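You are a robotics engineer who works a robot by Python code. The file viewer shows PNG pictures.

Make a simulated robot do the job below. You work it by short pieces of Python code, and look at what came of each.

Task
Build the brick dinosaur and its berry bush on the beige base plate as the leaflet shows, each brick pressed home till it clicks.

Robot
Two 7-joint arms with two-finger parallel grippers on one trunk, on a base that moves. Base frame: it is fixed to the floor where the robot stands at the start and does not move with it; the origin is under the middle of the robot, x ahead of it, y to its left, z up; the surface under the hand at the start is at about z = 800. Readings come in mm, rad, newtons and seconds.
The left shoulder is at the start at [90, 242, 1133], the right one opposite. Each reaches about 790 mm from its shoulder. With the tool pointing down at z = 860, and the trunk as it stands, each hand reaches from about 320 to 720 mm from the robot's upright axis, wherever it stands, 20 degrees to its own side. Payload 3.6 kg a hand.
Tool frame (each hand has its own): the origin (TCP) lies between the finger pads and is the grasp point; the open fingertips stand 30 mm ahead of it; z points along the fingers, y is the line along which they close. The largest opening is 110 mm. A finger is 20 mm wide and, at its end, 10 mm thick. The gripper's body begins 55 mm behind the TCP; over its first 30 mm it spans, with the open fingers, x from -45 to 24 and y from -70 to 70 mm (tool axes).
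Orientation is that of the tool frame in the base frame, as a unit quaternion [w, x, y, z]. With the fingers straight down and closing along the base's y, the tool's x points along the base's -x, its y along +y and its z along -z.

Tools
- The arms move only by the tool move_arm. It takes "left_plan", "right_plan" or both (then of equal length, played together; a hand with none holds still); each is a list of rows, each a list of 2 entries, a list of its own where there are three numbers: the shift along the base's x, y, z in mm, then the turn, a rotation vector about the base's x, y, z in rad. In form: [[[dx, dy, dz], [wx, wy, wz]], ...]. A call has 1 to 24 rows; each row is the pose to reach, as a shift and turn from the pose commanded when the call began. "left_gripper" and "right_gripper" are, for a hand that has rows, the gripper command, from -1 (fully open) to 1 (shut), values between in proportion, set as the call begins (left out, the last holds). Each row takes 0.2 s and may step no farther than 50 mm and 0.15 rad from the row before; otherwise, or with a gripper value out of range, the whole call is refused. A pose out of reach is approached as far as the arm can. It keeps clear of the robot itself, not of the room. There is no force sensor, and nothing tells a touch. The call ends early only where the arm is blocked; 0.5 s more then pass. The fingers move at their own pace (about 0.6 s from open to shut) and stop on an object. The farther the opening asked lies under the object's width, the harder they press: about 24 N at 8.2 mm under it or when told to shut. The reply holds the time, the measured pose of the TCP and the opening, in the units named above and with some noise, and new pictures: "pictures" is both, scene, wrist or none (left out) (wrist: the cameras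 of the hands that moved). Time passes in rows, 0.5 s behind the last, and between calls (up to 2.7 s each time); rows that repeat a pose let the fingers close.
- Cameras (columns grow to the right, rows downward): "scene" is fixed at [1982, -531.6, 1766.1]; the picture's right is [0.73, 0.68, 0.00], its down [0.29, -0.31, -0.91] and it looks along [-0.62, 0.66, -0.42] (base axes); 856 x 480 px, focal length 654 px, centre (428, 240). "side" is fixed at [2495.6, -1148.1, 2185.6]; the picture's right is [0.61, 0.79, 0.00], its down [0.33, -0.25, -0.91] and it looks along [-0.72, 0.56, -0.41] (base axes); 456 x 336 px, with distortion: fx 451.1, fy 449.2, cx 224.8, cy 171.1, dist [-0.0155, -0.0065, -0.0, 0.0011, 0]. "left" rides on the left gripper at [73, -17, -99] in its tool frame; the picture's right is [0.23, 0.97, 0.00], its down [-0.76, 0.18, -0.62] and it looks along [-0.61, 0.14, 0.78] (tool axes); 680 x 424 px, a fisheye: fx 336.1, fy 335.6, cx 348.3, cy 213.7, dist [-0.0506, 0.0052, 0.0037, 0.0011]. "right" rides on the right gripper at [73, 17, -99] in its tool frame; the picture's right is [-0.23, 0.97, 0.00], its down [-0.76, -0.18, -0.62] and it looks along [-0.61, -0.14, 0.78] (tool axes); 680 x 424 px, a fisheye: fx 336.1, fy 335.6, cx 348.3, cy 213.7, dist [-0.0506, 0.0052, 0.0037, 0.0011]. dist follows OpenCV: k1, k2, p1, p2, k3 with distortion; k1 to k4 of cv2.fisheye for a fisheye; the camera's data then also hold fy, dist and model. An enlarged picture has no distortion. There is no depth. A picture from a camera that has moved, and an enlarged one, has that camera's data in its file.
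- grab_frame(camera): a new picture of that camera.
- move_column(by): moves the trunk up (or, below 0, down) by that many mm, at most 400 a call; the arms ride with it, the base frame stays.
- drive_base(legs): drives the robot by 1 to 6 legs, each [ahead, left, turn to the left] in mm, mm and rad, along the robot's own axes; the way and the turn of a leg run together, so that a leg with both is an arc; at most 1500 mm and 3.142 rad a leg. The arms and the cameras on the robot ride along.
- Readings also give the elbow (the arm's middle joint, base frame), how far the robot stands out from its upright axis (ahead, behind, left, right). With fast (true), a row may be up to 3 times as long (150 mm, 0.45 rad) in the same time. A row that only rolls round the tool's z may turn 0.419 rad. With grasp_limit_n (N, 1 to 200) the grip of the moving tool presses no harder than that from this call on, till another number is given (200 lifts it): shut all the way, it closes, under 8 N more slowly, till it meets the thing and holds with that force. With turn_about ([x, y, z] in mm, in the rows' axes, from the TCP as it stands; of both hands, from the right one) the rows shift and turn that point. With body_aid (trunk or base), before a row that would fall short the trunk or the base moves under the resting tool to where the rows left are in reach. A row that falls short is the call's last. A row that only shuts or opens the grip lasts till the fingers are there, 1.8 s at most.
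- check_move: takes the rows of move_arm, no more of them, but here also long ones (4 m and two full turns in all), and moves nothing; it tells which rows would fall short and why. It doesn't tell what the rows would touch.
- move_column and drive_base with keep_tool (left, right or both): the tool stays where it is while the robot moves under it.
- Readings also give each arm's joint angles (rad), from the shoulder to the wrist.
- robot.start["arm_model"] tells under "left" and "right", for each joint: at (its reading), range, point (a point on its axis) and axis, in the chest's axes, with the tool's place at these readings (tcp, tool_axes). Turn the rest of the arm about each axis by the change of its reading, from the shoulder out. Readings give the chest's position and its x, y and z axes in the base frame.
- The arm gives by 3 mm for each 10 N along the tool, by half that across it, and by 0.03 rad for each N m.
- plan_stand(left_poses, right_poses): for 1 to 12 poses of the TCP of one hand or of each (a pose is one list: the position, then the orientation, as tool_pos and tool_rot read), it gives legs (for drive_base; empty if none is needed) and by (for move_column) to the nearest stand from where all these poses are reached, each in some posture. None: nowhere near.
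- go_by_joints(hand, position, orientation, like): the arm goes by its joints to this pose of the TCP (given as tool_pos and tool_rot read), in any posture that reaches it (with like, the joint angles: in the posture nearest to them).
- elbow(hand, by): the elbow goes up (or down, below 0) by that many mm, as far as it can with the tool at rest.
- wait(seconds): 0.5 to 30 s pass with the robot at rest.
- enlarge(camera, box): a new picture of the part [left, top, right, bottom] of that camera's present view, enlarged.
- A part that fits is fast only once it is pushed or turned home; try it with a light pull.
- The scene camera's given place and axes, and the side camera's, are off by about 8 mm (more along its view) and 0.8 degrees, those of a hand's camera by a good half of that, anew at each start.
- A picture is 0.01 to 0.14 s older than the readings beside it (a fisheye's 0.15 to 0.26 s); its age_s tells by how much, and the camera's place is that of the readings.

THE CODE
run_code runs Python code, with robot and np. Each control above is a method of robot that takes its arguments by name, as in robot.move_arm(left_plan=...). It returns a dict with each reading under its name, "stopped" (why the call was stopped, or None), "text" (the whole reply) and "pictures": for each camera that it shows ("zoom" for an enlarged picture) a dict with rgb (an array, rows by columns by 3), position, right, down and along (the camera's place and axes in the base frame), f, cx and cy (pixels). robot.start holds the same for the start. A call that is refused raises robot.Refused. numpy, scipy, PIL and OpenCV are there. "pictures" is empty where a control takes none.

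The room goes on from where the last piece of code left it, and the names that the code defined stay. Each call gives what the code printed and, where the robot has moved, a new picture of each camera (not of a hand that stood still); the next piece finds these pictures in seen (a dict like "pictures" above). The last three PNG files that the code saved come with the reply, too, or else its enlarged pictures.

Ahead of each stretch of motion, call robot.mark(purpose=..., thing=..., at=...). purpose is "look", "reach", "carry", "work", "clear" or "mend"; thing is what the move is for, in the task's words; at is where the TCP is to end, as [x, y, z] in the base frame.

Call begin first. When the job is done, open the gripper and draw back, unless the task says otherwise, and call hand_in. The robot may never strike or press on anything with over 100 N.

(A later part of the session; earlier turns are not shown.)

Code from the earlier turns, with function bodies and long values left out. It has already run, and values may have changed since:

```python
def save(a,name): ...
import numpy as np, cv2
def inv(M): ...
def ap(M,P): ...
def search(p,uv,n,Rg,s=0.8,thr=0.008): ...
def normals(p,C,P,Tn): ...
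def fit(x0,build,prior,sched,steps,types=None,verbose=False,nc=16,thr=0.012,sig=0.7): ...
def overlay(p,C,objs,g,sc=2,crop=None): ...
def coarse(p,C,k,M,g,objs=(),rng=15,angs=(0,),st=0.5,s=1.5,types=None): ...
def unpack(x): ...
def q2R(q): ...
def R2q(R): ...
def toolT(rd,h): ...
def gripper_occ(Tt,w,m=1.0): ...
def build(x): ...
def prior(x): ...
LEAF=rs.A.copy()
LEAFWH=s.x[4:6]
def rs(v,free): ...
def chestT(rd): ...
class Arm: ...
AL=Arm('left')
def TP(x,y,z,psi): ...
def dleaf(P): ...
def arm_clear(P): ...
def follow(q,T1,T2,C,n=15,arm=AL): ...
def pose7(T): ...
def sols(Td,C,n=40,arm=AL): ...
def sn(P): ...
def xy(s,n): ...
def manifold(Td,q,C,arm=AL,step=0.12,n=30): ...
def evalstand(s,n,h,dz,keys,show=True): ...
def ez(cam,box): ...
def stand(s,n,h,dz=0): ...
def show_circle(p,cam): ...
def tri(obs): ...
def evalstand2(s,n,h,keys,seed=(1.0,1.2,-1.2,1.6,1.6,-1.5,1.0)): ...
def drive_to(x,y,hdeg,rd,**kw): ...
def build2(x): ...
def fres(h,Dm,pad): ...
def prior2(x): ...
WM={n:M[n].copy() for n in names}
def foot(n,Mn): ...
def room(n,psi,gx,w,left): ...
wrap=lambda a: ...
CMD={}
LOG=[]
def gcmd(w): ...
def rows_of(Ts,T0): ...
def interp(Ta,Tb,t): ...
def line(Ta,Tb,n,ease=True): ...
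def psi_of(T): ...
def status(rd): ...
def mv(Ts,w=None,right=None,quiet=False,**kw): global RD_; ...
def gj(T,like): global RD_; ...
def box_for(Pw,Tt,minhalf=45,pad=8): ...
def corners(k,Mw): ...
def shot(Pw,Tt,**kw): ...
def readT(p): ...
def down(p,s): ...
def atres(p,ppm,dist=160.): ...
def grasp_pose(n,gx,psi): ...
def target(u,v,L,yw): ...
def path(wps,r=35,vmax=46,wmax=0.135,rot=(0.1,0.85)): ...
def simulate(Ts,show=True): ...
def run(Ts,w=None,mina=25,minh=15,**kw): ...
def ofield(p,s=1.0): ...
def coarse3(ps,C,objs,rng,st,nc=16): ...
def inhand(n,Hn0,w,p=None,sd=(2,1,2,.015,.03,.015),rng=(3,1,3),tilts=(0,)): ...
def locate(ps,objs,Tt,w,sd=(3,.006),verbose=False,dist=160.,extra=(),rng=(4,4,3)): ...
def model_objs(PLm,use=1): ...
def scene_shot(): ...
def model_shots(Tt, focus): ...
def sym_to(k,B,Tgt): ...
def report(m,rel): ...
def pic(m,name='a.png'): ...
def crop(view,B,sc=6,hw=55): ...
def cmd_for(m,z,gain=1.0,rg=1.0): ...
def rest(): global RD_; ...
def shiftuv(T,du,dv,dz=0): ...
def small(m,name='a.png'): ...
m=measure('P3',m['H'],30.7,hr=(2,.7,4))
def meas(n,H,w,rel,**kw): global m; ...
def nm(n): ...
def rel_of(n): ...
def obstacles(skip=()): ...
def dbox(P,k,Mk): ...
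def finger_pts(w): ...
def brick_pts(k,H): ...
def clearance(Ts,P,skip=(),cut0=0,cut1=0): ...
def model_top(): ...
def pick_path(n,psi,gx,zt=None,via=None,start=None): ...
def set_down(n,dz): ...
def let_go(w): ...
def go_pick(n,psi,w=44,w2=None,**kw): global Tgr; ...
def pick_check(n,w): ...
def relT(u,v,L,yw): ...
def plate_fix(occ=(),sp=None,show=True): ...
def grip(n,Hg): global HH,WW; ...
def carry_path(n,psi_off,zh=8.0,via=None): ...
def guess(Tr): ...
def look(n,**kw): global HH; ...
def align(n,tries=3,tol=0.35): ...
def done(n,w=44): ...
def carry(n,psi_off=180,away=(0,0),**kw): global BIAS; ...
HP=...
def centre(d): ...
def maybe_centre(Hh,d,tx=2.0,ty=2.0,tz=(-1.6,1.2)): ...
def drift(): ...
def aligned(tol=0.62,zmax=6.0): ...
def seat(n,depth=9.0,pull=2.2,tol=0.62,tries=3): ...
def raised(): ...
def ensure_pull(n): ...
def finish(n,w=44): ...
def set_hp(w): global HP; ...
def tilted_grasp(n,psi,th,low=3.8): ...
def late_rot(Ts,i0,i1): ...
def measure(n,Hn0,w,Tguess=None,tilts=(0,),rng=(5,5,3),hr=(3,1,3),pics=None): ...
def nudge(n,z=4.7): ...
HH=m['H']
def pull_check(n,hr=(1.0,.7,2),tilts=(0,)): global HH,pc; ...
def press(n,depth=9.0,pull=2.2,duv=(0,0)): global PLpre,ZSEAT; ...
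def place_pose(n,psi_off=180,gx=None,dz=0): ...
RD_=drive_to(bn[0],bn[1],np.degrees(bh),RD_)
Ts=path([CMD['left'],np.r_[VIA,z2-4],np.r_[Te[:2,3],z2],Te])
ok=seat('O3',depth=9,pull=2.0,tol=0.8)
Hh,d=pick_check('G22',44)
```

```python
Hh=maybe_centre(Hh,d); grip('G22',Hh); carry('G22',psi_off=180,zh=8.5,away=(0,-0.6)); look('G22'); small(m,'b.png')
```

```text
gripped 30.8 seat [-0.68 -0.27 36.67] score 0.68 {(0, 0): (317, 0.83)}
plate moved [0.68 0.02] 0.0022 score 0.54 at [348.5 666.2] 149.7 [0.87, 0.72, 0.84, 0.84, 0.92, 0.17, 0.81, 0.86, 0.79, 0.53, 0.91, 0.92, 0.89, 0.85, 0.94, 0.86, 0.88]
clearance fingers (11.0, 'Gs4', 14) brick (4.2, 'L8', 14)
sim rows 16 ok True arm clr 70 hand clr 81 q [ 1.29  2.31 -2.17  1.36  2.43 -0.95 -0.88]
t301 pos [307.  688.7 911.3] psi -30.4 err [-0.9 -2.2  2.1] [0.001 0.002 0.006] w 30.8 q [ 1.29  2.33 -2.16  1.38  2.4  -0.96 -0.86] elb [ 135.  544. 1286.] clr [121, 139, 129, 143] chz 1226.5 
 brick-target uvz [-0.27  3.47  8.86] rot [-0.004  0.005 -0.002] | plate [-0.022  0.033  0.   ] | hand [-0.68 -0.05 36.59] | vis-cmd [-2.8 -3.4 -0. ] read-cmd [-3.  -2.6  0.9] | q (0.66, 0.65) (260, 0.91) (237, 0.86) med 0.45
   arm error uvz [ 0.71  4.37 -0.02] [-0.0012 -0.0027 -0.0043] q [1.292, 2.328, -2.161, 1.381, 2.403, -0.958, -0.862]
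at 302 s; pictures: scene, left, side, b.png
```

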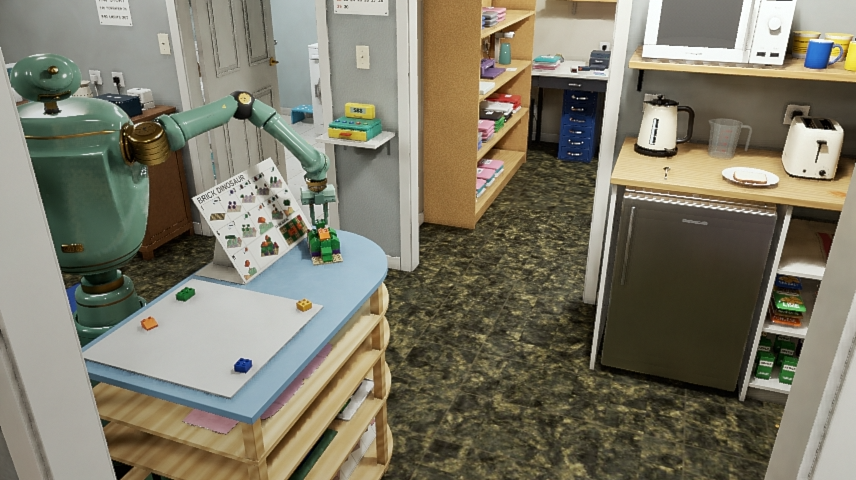

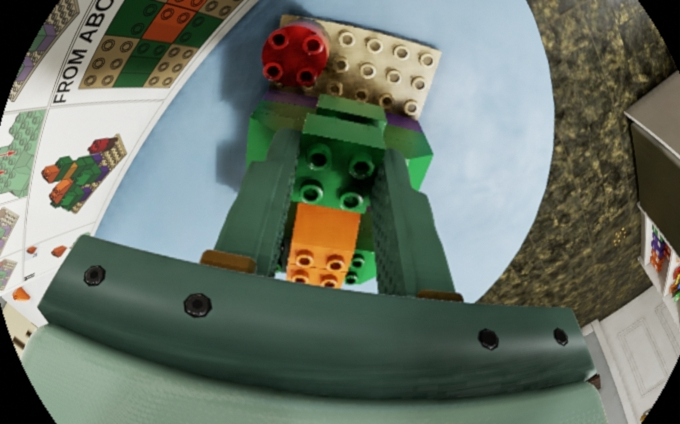

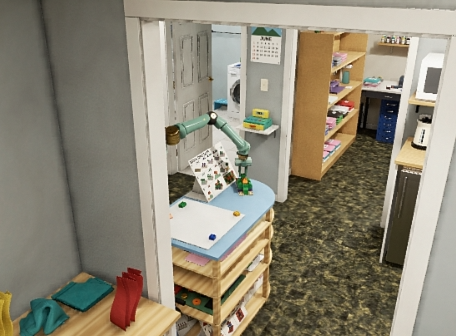

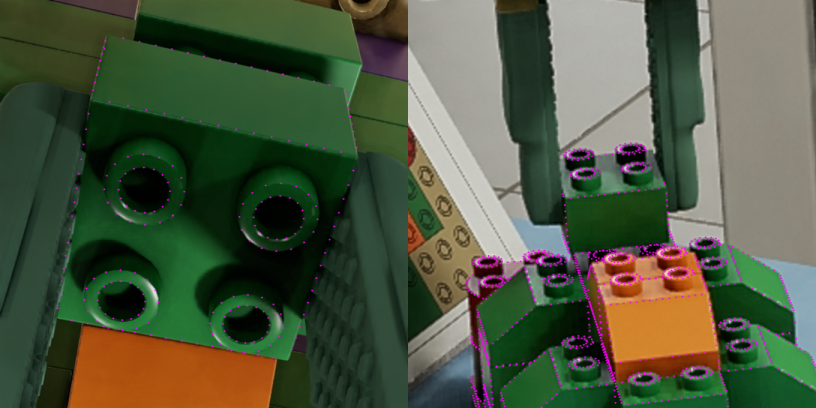

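```python
ok=seat('G22',depth=9,pull=2.0,tol=0.8); print(ok)
```

```text
brick-target uvz [0.06 0.35 4.34] rot [-0.005  0.004 -0.001] | plate [0.013 0.043 0.001] | hand [-0.68 -0.04 36.62] | vis-cmd [-2.7 -3.  -0.4] read-cmd [-3.2 -1.5  1. ] | q (0.65, 0.65) (258, 0.91) (227, 0.85) med 0.44
   arm error uvz [ 0.82  3.91 -0.38] [-0.0002 -0.0036 -0.0039] q [1.312, 2.316, -2.176, 1.356, 2.405, -0.962, -0.869]
t304 pos [309.7 691.9 903.5] psi -30.5 err [ 0.7 -1.2  0.9] [0.001 0.004 0.008] w 30.8 q [ 1.32  2.31 -2.18  1.35  2.4  -0.96 -0.87] elb [ 139.  549. 1275.] clr [121, 136, 127, 144] chz 1226.4 
PULL: brick on its seat uvz [-0.29 -0.17 -0.25] [-0.003  0.008  0.001] slip [-0.1   0.06  0.05] | scene sees brick raised by 2.2 q 0.63 0.62 0.42
True
at 305 s; pictures: scene, left, side, a.png
```

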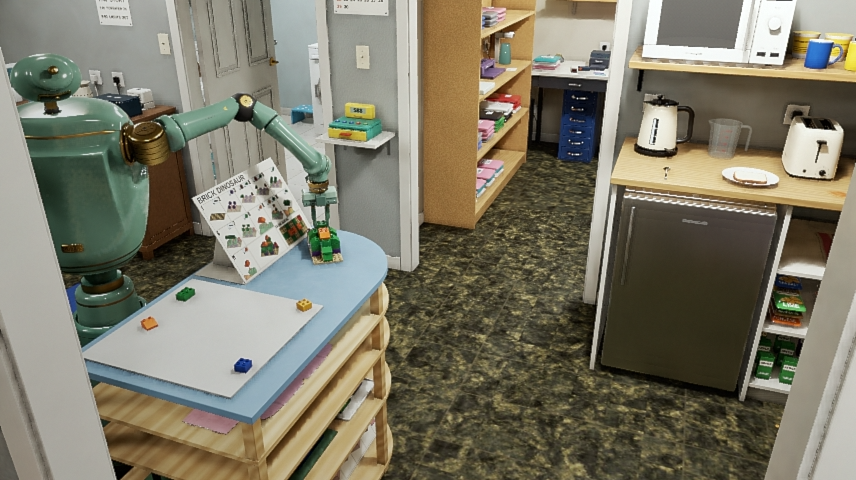

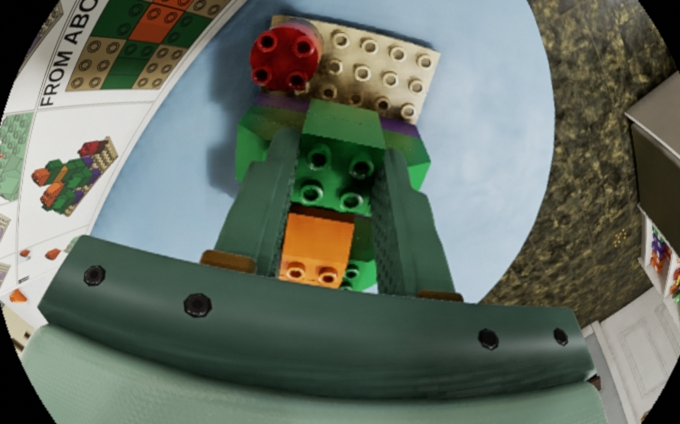

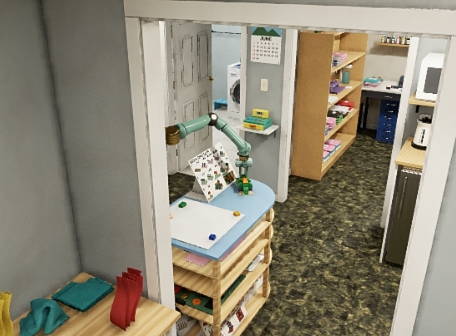

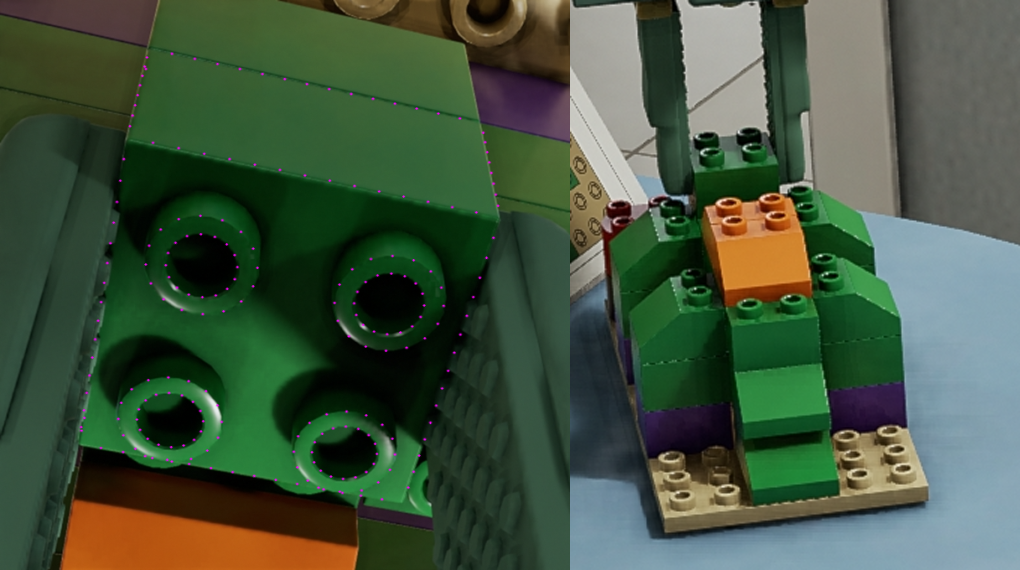

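```python
finish('G22',44)
go_pick('Y',2); rest(); Hh,d=pick_check('Y',44)
```

```text
opening 44.7
finger clearance (3.0, 'G22', 0)
sim rows 15 ok True arm clr 75 hand clr 88 q [ 0.6   1.4  -0.94  1.11  1.99 -1.3   0.73]
t309 pos [613.  385.8 844.9] psi 1.9 err [ 0. -2. -1.] [-0.     0.004  0.003] w 44.7 q [ 0.61  1.39 -0.94  1.1   1.99 -1.31  0.72] elb [ 360.  441. 1164.] clr [74, 76, 158, 259] chz 1226.5 
brick in tool, off by [-0.9  0.  -0.7] [-0.    -0.01  -0.001] score 0.71 {(0, 0): (324, 0.94)}
at 310 s; pictures: scene, left, side, a.png
```

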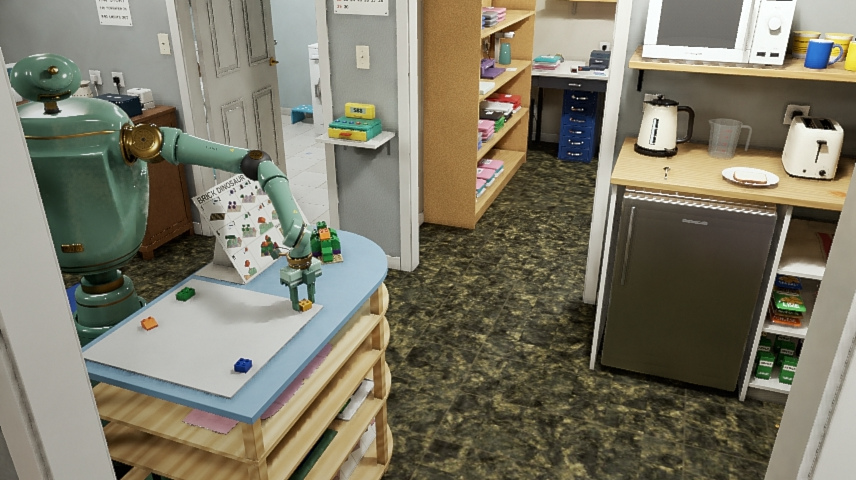

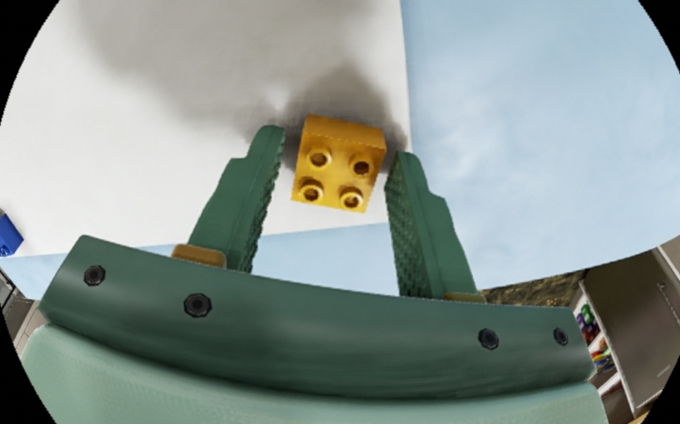

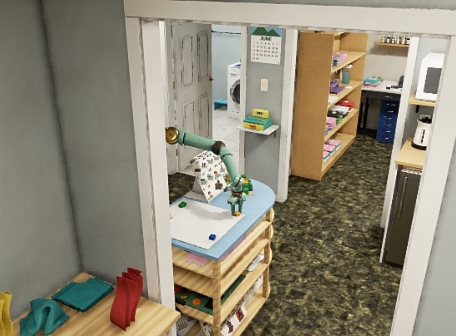

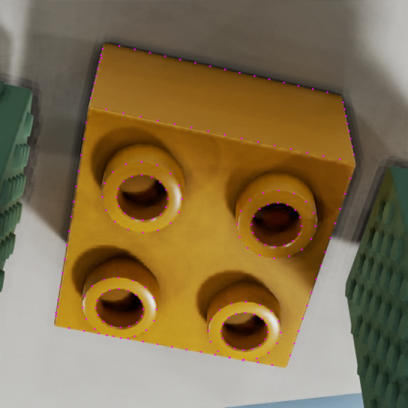

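```python
Hh=maybe_centre(Hh,d); grip('Y',Hh); carry('Y',psi_off=180,zh=8.5,away=(0,-2.2)); look('Y'); small(m,'b.png')
```

```text
gripped 30.3 seat [-0.68 -0.07 36.15] score 0.70 {(0, 0): (306, 0.91)}
plate moved [-1.01 -1.48] -0.0013 score 0.47 at [350.1 666.9] 149.7 [0.63, 0.5, 0.71, 0.84, 0.93, 0.17, 0.25, 0.89, 0.87, 0.23, 0.94, 0.92, 0.88, 0.68, 0.95, 0.89, 0.86, 0.81]
clearance fingers (10.5, 'G22', 13) brick (4.2, 'G22', 13)
sim rows 15 ok True arm clr 79 hand clr 93 q [ 1.24  2.34 -2.11  1.38  2.45 -0.99 -0.87]
t314 pos [311.6 695.4 928. ] psi -30.5 err [1.4 2.6 0.1] [ 0.004 -0.001  0.002] w 30.3 q [ 1.27  2.34 -2.11  1.36  2.44 -1.02 -0.86] elb [ 136.  543. 1291.] clr [121, 141, 139, 158] chz 1226.2 
 brick-target uvz [ 0.09 -2.4   8.24] rot [0.001 0.008 0.   ] | plate [-0.077 -0.04  -0.001] | hand [-0.59 -0.1  36.03] | vis-cmd [-0.6  0.7 -0.7] read-cmd [-0.8  1.8 -0.3] | q (0.71, 0.61) (242, 0.93) (236, 0.81) med 0.44
   arm error uvz [ 0.91 -0.31 -0.67] [ 0.0002 -0.0029 -0.0004] q [1.265, 2.339, -2.107, 1.363, 2.436, -1.019, -0.86]
at 315 s; pictures: scene, left, side, b.png
```

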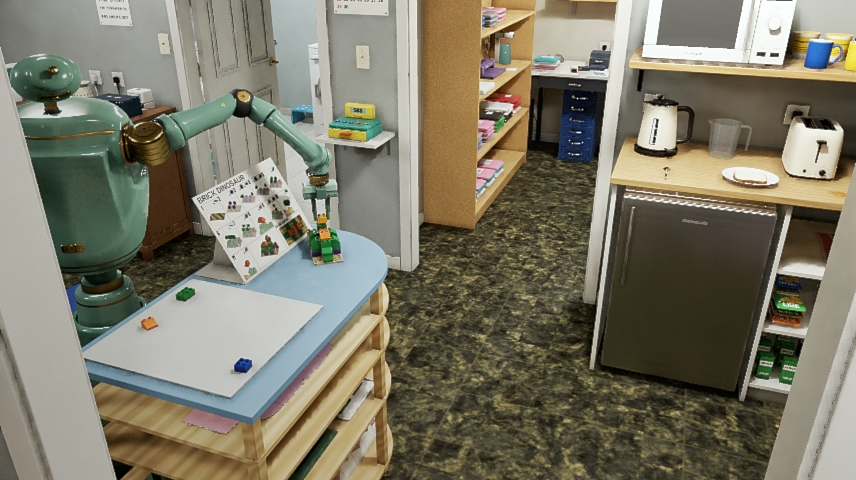

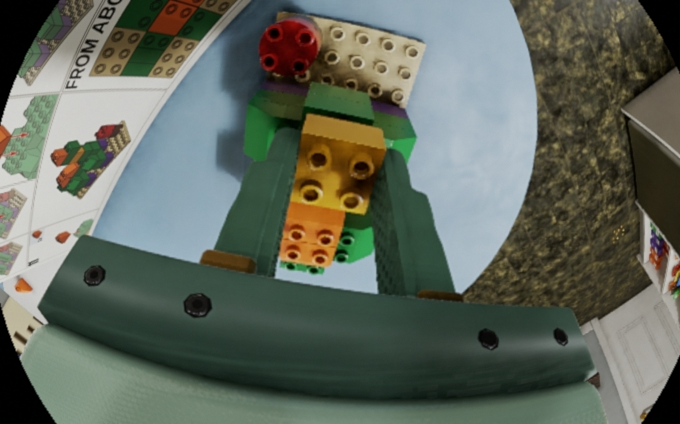

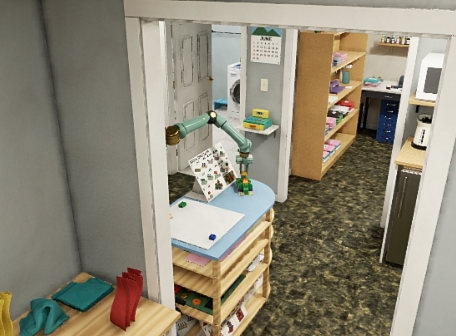

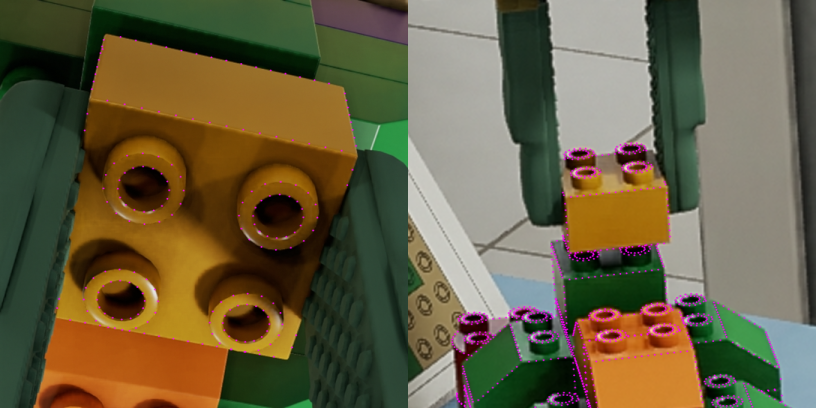

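```python
ok=seat('Y',depth=9,pull=2.0,tol=0.8); print(ok)
```

```text
brick-target uvz [0.99 0.53 4.26] rot [0.002 0.007 0.   ] | plate [ 0.002 -0.009 -0.   ] | hand [-0.6  -0.14 36.1 ] | vis-cmd [-1.8  0.7 -1. ] read-cmd [-2.2  1.9  0.6] | q (0.71, 0.61) (242, 0.92) (236, 0.83) med 0.43
   arm error uvz [ 1.91  0.33 -0.96] [ 0.0009 -0.0033 -0.0004] q [1.271, 2.34, -2.119, 1.374, 2.424, -1.004, -0.86]
 brick-target uvz [-0.36  0.61  4.87] rot [0.001 0.008 0.001] | plate [0.004 0.005 0.   ] | hand [-0.61 -0.08 36.09] | vis-cmd [-1.7 -0.2 -0.6] read-cmd [-1.6  1.3  0.8] | q (0.71, 0.6) (242, 0.93) (236, 0.82) med 0.43
   arm error uvz [ 1.39  0.99 -0.65] [ 0.0008 -0.0027 -0.0005] q [1.267, 2.34, -2.115, 1.375, 2.424, -1.004, -0.857]
t319 pos [310.8 690.8 921.4] psi -30.5 err [ 0.8 -0.6 -0. ] [0.003 0.003 0.002] w 30.3 q [ 1.27  2.33 -2.12  1.37  2.42 -1.   -0.85] elb [ 136.  544. 1288.] clr [121, 140, 136, 153] chz 1226.1 
PULL: brick on its seat uvz [-0.12 -0.04 -0.14] [-0.001  0.01   0.002] slip [-0.04 -0.03  0.02] | scene sees brick raised by 0.1 q 0.71 0.60 0.53
True
at 319 s; pictures: scene, left, side, a.png
```

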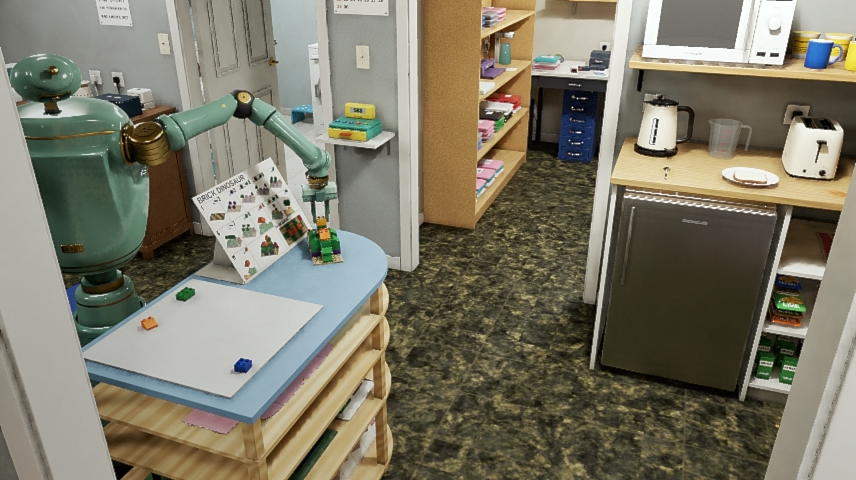

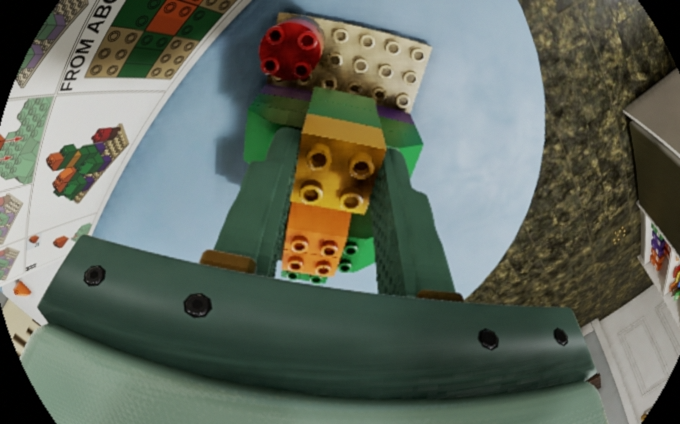

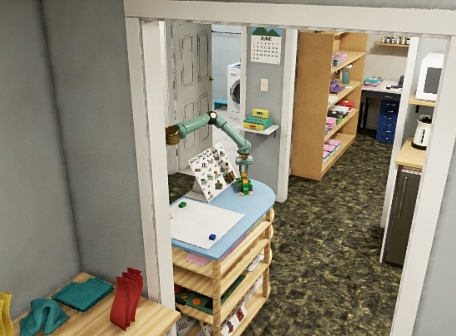

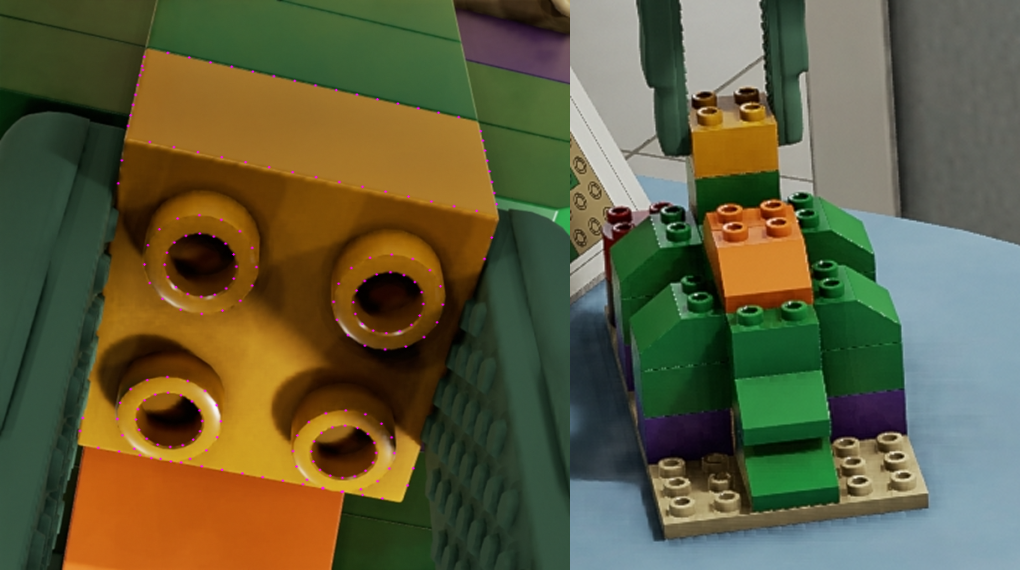

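```python
finish('Y',44)
for via in ([[470,480,950],[440,230,903]],[[440,480,955],[420,260,915]],[[430,470,955],[400,270,915]]):
    Tgr,Ts=pick_path('B23',-66,8,via=via)
    print(via,clearance(Ts,finger_pts(44),cut0=14),(inv(Tgr)@WM['B23'])[:3,3]); simulate(Ts)
    print(robot.check_move(left_plan=rows_of(Ts[:24],CMD['left']))['text'])
z=ez('scene',[235,205,315,275]); save(z['rgb'],'b.png')
```

```text
PULL: brick on its seat uvz [-0.14 -0.02 -0.18] [-0.001  0.011  0.001] slip [-0.02 -0.02  0.05] | scene sees brick raised by 2.0 q 0.71 0.60 0.49
opening 44.8
[[470, 480, 950], [440, 230, 903]] (6.0, 'B23', 16) [ 8.   0.  37.6]
sim rows 18 ok True arm clr 49 hand clr 48 q [ 0.48  1.36 -1.13  2.4   1.28 -1.49  1.07]
every row is in reach
[[440, 480, 955], [420, 260, 915]] (6.0, 'B23', 15) [ 8.   0.  37.6]
sim rows 17 ok True arm clr 48 hand clr 38 q [ 0.43  1.35 -1.07  2.4   1.28 -1.5   1.07]
every row is in reach
[[430, 470, 955], [400, 270, 915]] (6.0, 'B23', 15) [ 8.   0.  37.6]
sim rows 17 ok True arm clr 48 hand clr 27 q [ 0.43  1.35 -1.07  2.4   1.28 -1.5   1.07]
every row is in reach
at 322 s; pictures: scene, left, side, a.png, b.png
```

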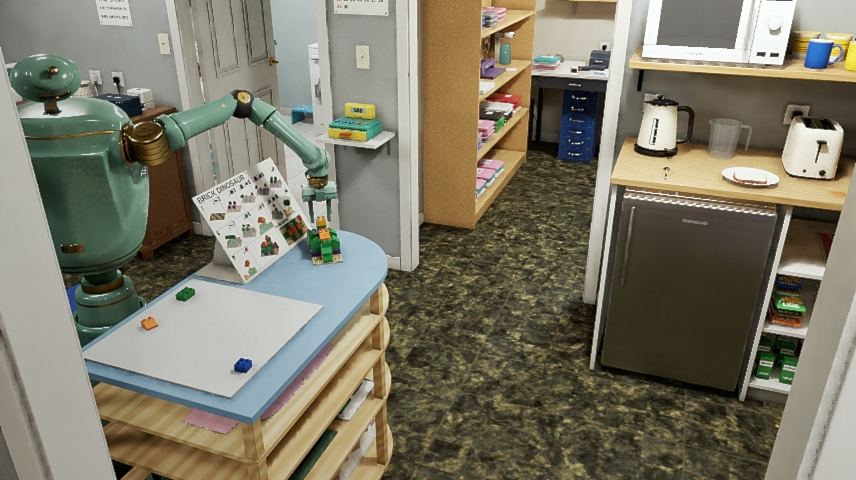

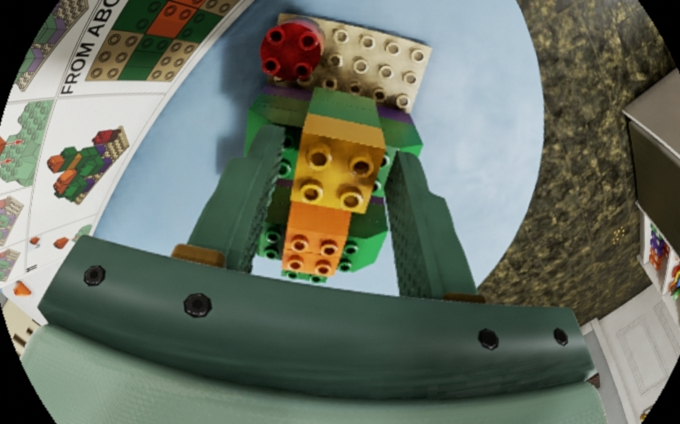

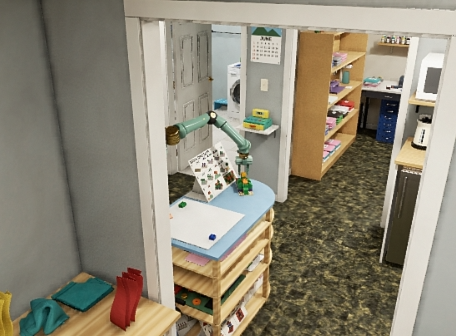

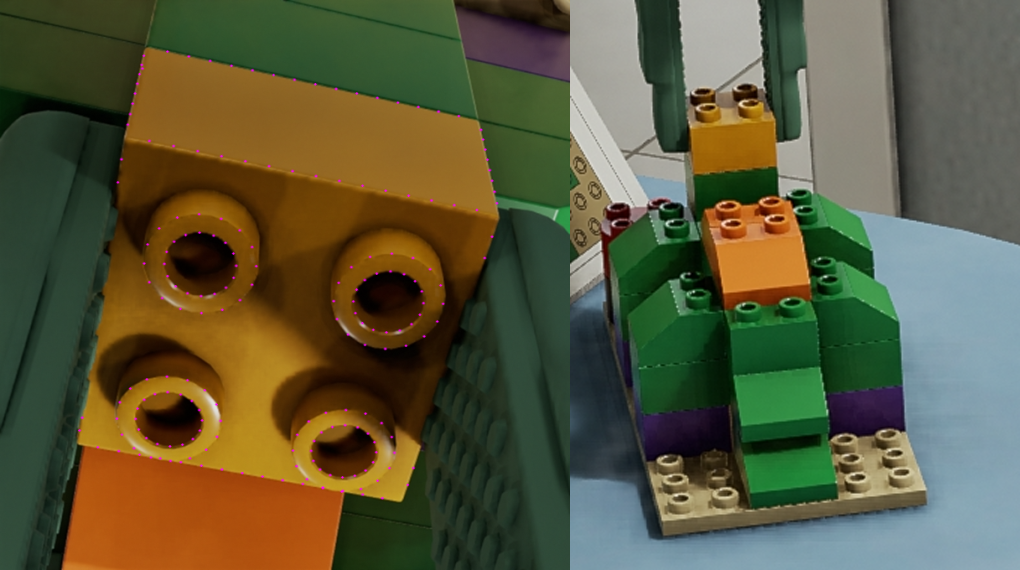

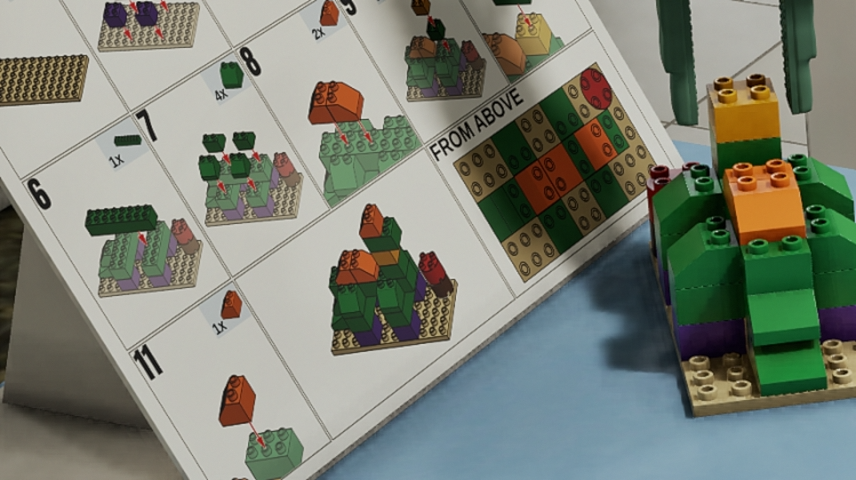

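```python
Tgr,Ts=pick_path('B23',-66,8,via=[[470,480,950],[440,230,903]])
C=chestT(RD_); q=np.array(RD_['left_joint angles']); prev=CMD['left']
for T in Ts:
    q,ok=follow(q,prev,T,C,2); prev=T; P=AL.fk(q,C)[1]
    print(T[:3,3].round(0),'%.0f'%psi_of(T),'elb',P[3].round(0),sn(P[3]).round(0),arm_clear(P),'hand %.0f'%dleaf(ap(T,HP)).min(),q.round(2))
print([ (ap(LEAF,[x,y,0]).round(0)) for x in (0,LEAFWH[0]) for y in (0,LEAFWH[1])])
print('earlier near picks:')
for T,rd in LOG:
    if T[2,3]<850 and T[0,3]<480 and T[1,3]<330 and rd['chest position'][2]>1200 and rd['left_width']>40:
        print(T[:3,3].round(0),'%.0f'%psi_of(T),np.round(rd['left_joint angles'],2),np.round(rd['left_elbow']),arm_clear(AL.fk(rd['left_joint angles'],chestT(rd))[1]))
```

```text
[310. 691. 941.] -30 elb [ 130.  542. 1302.] [ 269. -135.] [121, 145, 146, 162] hand 98 [ 1.23  2.37 -2.07  1.4   2.44 -1.03 -0.84]
[327. 669. 958.] -31 elb [ 136.  537. 1321.] [ 261. -132.] [121, 149, 163, 176] hand 112 [ 1.14  2.37 -1.98  1.5   2.43 -1.02 -0.77]
[354. 633. 959.] -33 elb [ 154.  532. 1332.] [ 249. -117.] [121, 151, 176, 186] hand 122 [ 1.06  2.34 -1.9   1.6   2.38 -0.97 -0.68]
[381. 597. 957.] -35 elb [ 175.  527. 1338.] [ 236. -100.] [121, 151, 186, 194] hand 130 [ 0.98  2.29 -1.82  1.68  2.34 -0.93 -0.58]
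[409. 561. 955.] -38 elb [ 198.  522. 1340.] [223. -81.] [121, 149, 196, 202] hand 137 [ 0.91  2.23 -1.72  1.73  2.29 -0.91 -0.48]
[435. 525. 953.] -41 elb [ 221.  516. 1337.] [208. -62.] [121, 147, 205, 210] hand 145 [ 0.84  2.17 -1.61  1.76  2.24 -0.92 -0.38]
[455. 485. 949.] -43 elb [ 242.  510. 1333.] [194. -46.] [121, 144, 209, 210] hand 144 [ 0.78  2.11 -1.49  1.81  2.17 -0.93 -0.26]
[463. 441. 942.] -46 elb [ 259.  504. 1327.] [182. -32.] [121, 141, 207, 198] hand 132 [ 0.72  2.06 -1.39  1.88  2.08 -0.93 -0.12]
[460. 397. 934.] -49 elb [ 273.  500. 1320.] [172. -21.] [120, 138, 197, 176] hand 110 [ 0.68  2.01 -1.3   1.97  1.96 -0.94  0.03]
[455. 352. 926.] -52 elb [ 290.  495. 1307.] [161.  -8.] [117, 133, 181, 155] hand 94 [ 0.64  1.95 -1.22  2.05  1.85 -0.99  0.2 ]
[449. 308. 918.] -55 elb [ 307.  489. 1284.] [149.   6.] [112, 125, 165, 143] hand 95 [ 0.61  1.85 -1.13  2.11  1.77 -1.08  0.37]
[440. 265. 910.] -58 elb [ 325.  481. 1254.] [135.  19.] [104, 115, 151, 138] hand 89 [ 0.6   1.74 -1.06  2.15  1.7  -1.2   0.52]
[415. 228. 904.] -60 elb [ 337.  472. 1228.] [122.  27.] [95, 105, 130, 128] hand 70 [ 0.6   1.64 -1.02  2.24  1.64 -1.32  0.69]
[378. 204. 900.] -62 elb [ 344.  466. 1209.] [113.  31.] [90, 97, 105, 111] hand 54 [ 0.59  1.57 -1.03  2.35  1.56 -1.4   0.86]
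[339. 188. 895.] -64 elb [ 349.  458. 1188.] [104.  32.] [83, 89, 80, 96] hand 49 [ 0.56  1.5  -1.05  2.46  1.48 -1.49  1.01]
[316. 178. 878.] -65 elb [ 352.  449. 1163.] [94. 32.] [76, 77, 61, 90] hand 48 [ 0.53  1.42 -1.09  2.48  1.39 -1.54  1.1 ]
[315. 178. 857.] -66 elb [ 352.  446. 1150.] [91. 30.] [73, 71, 53, 90] hand 48 [ 0.49  1.38 -1.12  2.43  1.31 -1.51  1.08]
[315. 178. 846.] -66 elb [ 351.  444. 1143.] [90. 29.] [71, 68, 49, 90] hand 49 [ 0.48  1.36 -1.13  2.4   1.28 -1.49  1.07]
[array([361., 350., 805.]), array([ 224.,  291., 1067.]), array([194., 734., 805.]), array([  57.,  675., 1067.])]
earlier near picks:
[439. 143. 846.] -15 [ 1.07  1.32 -1.57  2.09  1.49 -1.36  1.67] [ 407.  397. 1164.] [78, 86, 145, 186]
[340. 128. 846.] -90 [ 1.07  1.26 -1.73  2.36  1.29 -1.44  0.76] [ 411.  387. 1151.] [74, 80, 102, 143]
[337. 126. 848.] -90 [ 1.07  1.25 -1.73  2.37  1.29 -1.45  0.78] [ 414.  388. 1152.] [73, 80, 102, 146]
[292. 240. 844.] -62 [ 0.59  1.29 -1.33  2.33  1.76 -1.97  1.35] [ 383.  415. 1129.] [65, 67, 70, 92]
[294. 243. 844.] -62 [ 0.59  1.31 -1.32  2.33  1.76 -1.96  1.32] [ 384.  418. 1130.] [66, 69, 72, 91]
[294. 243. 844.] -62 [ 0.59  1.31 -1.32  2.33  1.76 -1.95  1.32] [ 384.  418. 1130.] [67, 69, 72, 90]
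[472.  46. 846.] -133 [ 1.08  1.02 -1.41  1.85  1.63 -1.57 -0.32] [ 437.  321. 1119.] [63, 69, 163, 283]
[417. -79. 846.] -84 [ 1.08  0.64 -1.35  1.7   1.63 -1.78  0.81] [ 432.  211. 1077.] [61, 68, 163, 365]
at 322 s; pictures: none, as the robot has not moved
```

```python
go_pick('B23',-66,gx=8,via=[[465,480,950],[440,230,903]]); rest(); Hh,d=pick_check('B23',44); print(Hh[:3,3])
```

```text
finger clearance (6.0, 'B23', 16)
sim rows 19 ok True arm clr 49 hand clr 48 q [ 0.47  1.36 -1.12  2.4   1.28 -1.49  1.07]
t326 pos [316.4 177.1 846.9] psi -65.7 err [ 1.5 -0.6  1. ] [ 0.001 -0.003 -0.   ] w 44.8 q [ 0.51  1.37 -1.15  2.41  1.29 -1.48  1.07] elb [ 350.  445. 1145.] clr [71, 69, 50, 90] chz 1224.5 
brick in tool, off by [ 1.2 -0.9  1.4] [ 0.003 -0.005  0.005] score 0.76 {(0, 0): (466, 0.93)}
[ 9.18236667 -0.91438049 38.98695945]
at 326 s; pictures: scene, left, side, a.png
```

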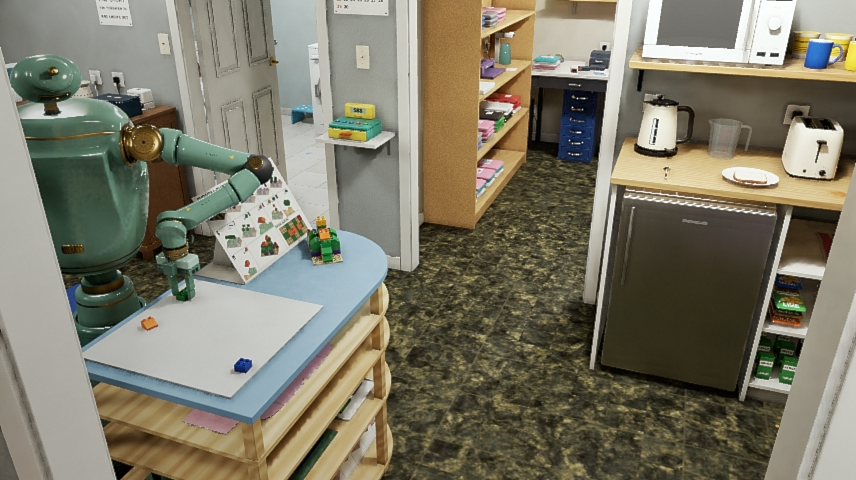

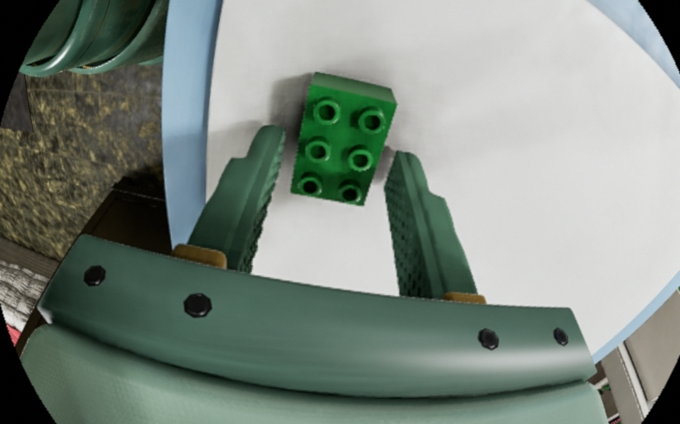

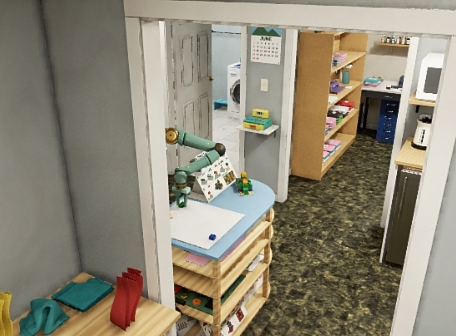

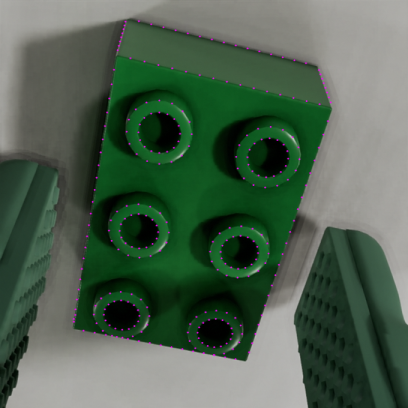

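```python
Hh=maybe_centre(Hh,d); grip('B23',Hh); assert 6<HH[0,3]<10
carry('B23',psi_off=180,zh=8.5,away=(0,-0.6),via=[[440,230,912],[465,480,968]]); look('B23'); small(m,'b.png')
```

```text
gripped 30.5 seat [ 7.79 -0.21 35.81] score 0.73 {(0, 0): (455, 0.89)}
plate moved [0.11 0.93] -0.0019 score 0.57 at [349.6 666.1] 149.6 [0.88, 0.75, 0.84, 0.9, 0.95, 0.92, 0.82, 0.9, 0.87, 0.7, 0.89, 0.92, 0.89, 0.89, 0.97, 0.87, 0.88, 0.78, 0.88]
clearance fingers (10.3, 'Y', 17) brick (4.3, 'Y', 17)
sim rows 19 ok True arm clr 55 hand clr 47 q [ 1.22  2.38 -2.04  1.41  2.43 -1.05 -0.82]
t332 pos [309.1 690.4 945.7] psi -30.3 err [-0.4 -0.3 -1.1] [0.002 0.001 0.003] w 30.5 q [ 1.23  2.38 -2.05  1.41  2.43 -1.05 -0.83] elb [ 125.  541. 1304.] clr [122, 146, 148, 164] chz 1226.6 
 brick-target uvz [0.11 0.52 8.  ] rot [-0.001  0.001 -0.   ] | plate [-0.029  0.007  0.   ] | hand [ 7.97 -0.06 35.82] | vis-cmd [-1.4 -0.7 -0.8] read-cmd [-0.3  1.   1.9] | q (0.65, 0.61) (360, 0.89) (331, 0.82) med 0.41
   arm error uvz [ 0.84  1.33 -0.82] [-0.0002 -0.0042 -0.0038] q [1.225, 2.379, -2.047, 1.408, 2.433, -1.052, -0.829]
at 332 s; pictures: scene, left, side, b.png
```

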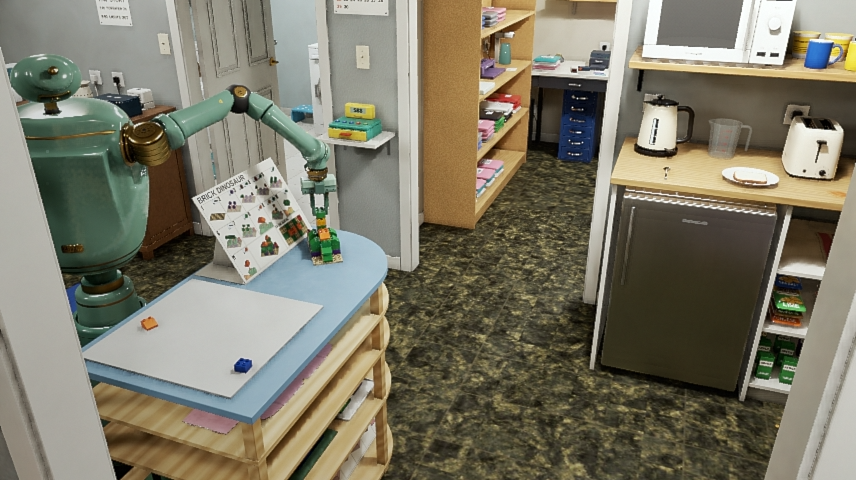

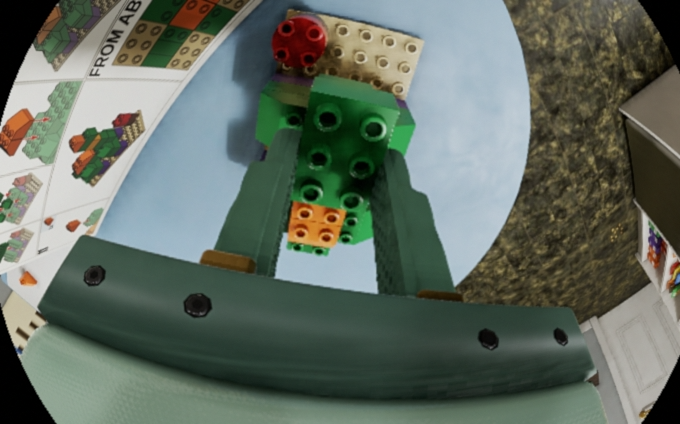

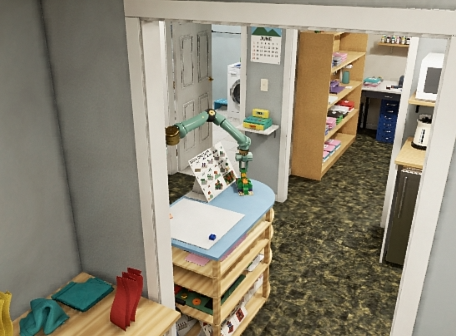

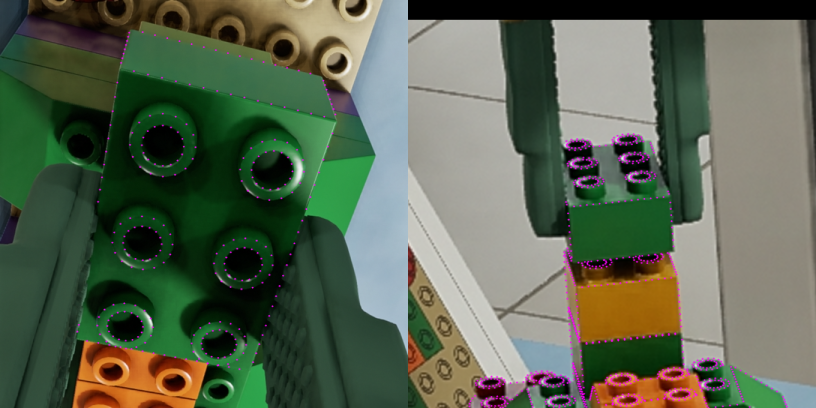

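```python
ok=seat('B23',depth=9,pull=2.5,tol=0.8); print(ok)
```

```text
brick-target uvz [-0.32  0.29  4.27] rot [-0.006  0.004 -0.   ] | plate [-0.049 -0.012 -0.   ] | hand [ 7.72  0.06 36.18] | vis-cmd [-1.4 -0.9 -0.8] read-cmd [-1.5  0.4  0.5] | q (0.65, 0.61) (360, 0.9) (332, 0.78) med 0.42
   arm error uvz [ 0.75  1.51 -0.77] [-0.0005 -0.0044 -0.0039] q [1.234, 2.372, -2.058, 1.401, 2.428, -1.047, -0.831]
t335 pos [309.3 691.6 940.1] psi -30.3 err [-0.3  0.5 -1.1] [0.003 0.003 0.003] w 30.5 q [ 1.24  2.37 -2.06  1.4   2.42 -1.04 -0.83] elb [ 129.  545. 1297.] clr [121, 144, 145, 163] chz 1226.5 
PULL: brick on its seat uvz [ 0.09  0.   -0.19] [-0.004  0.015  0.001] slip [ 0.12 -0.11 -0.33] | scene sees brick raised by 1.6 q 0.65 0.61 0.43
True
at 336 s; pictures: scene, left, side, a.png
```

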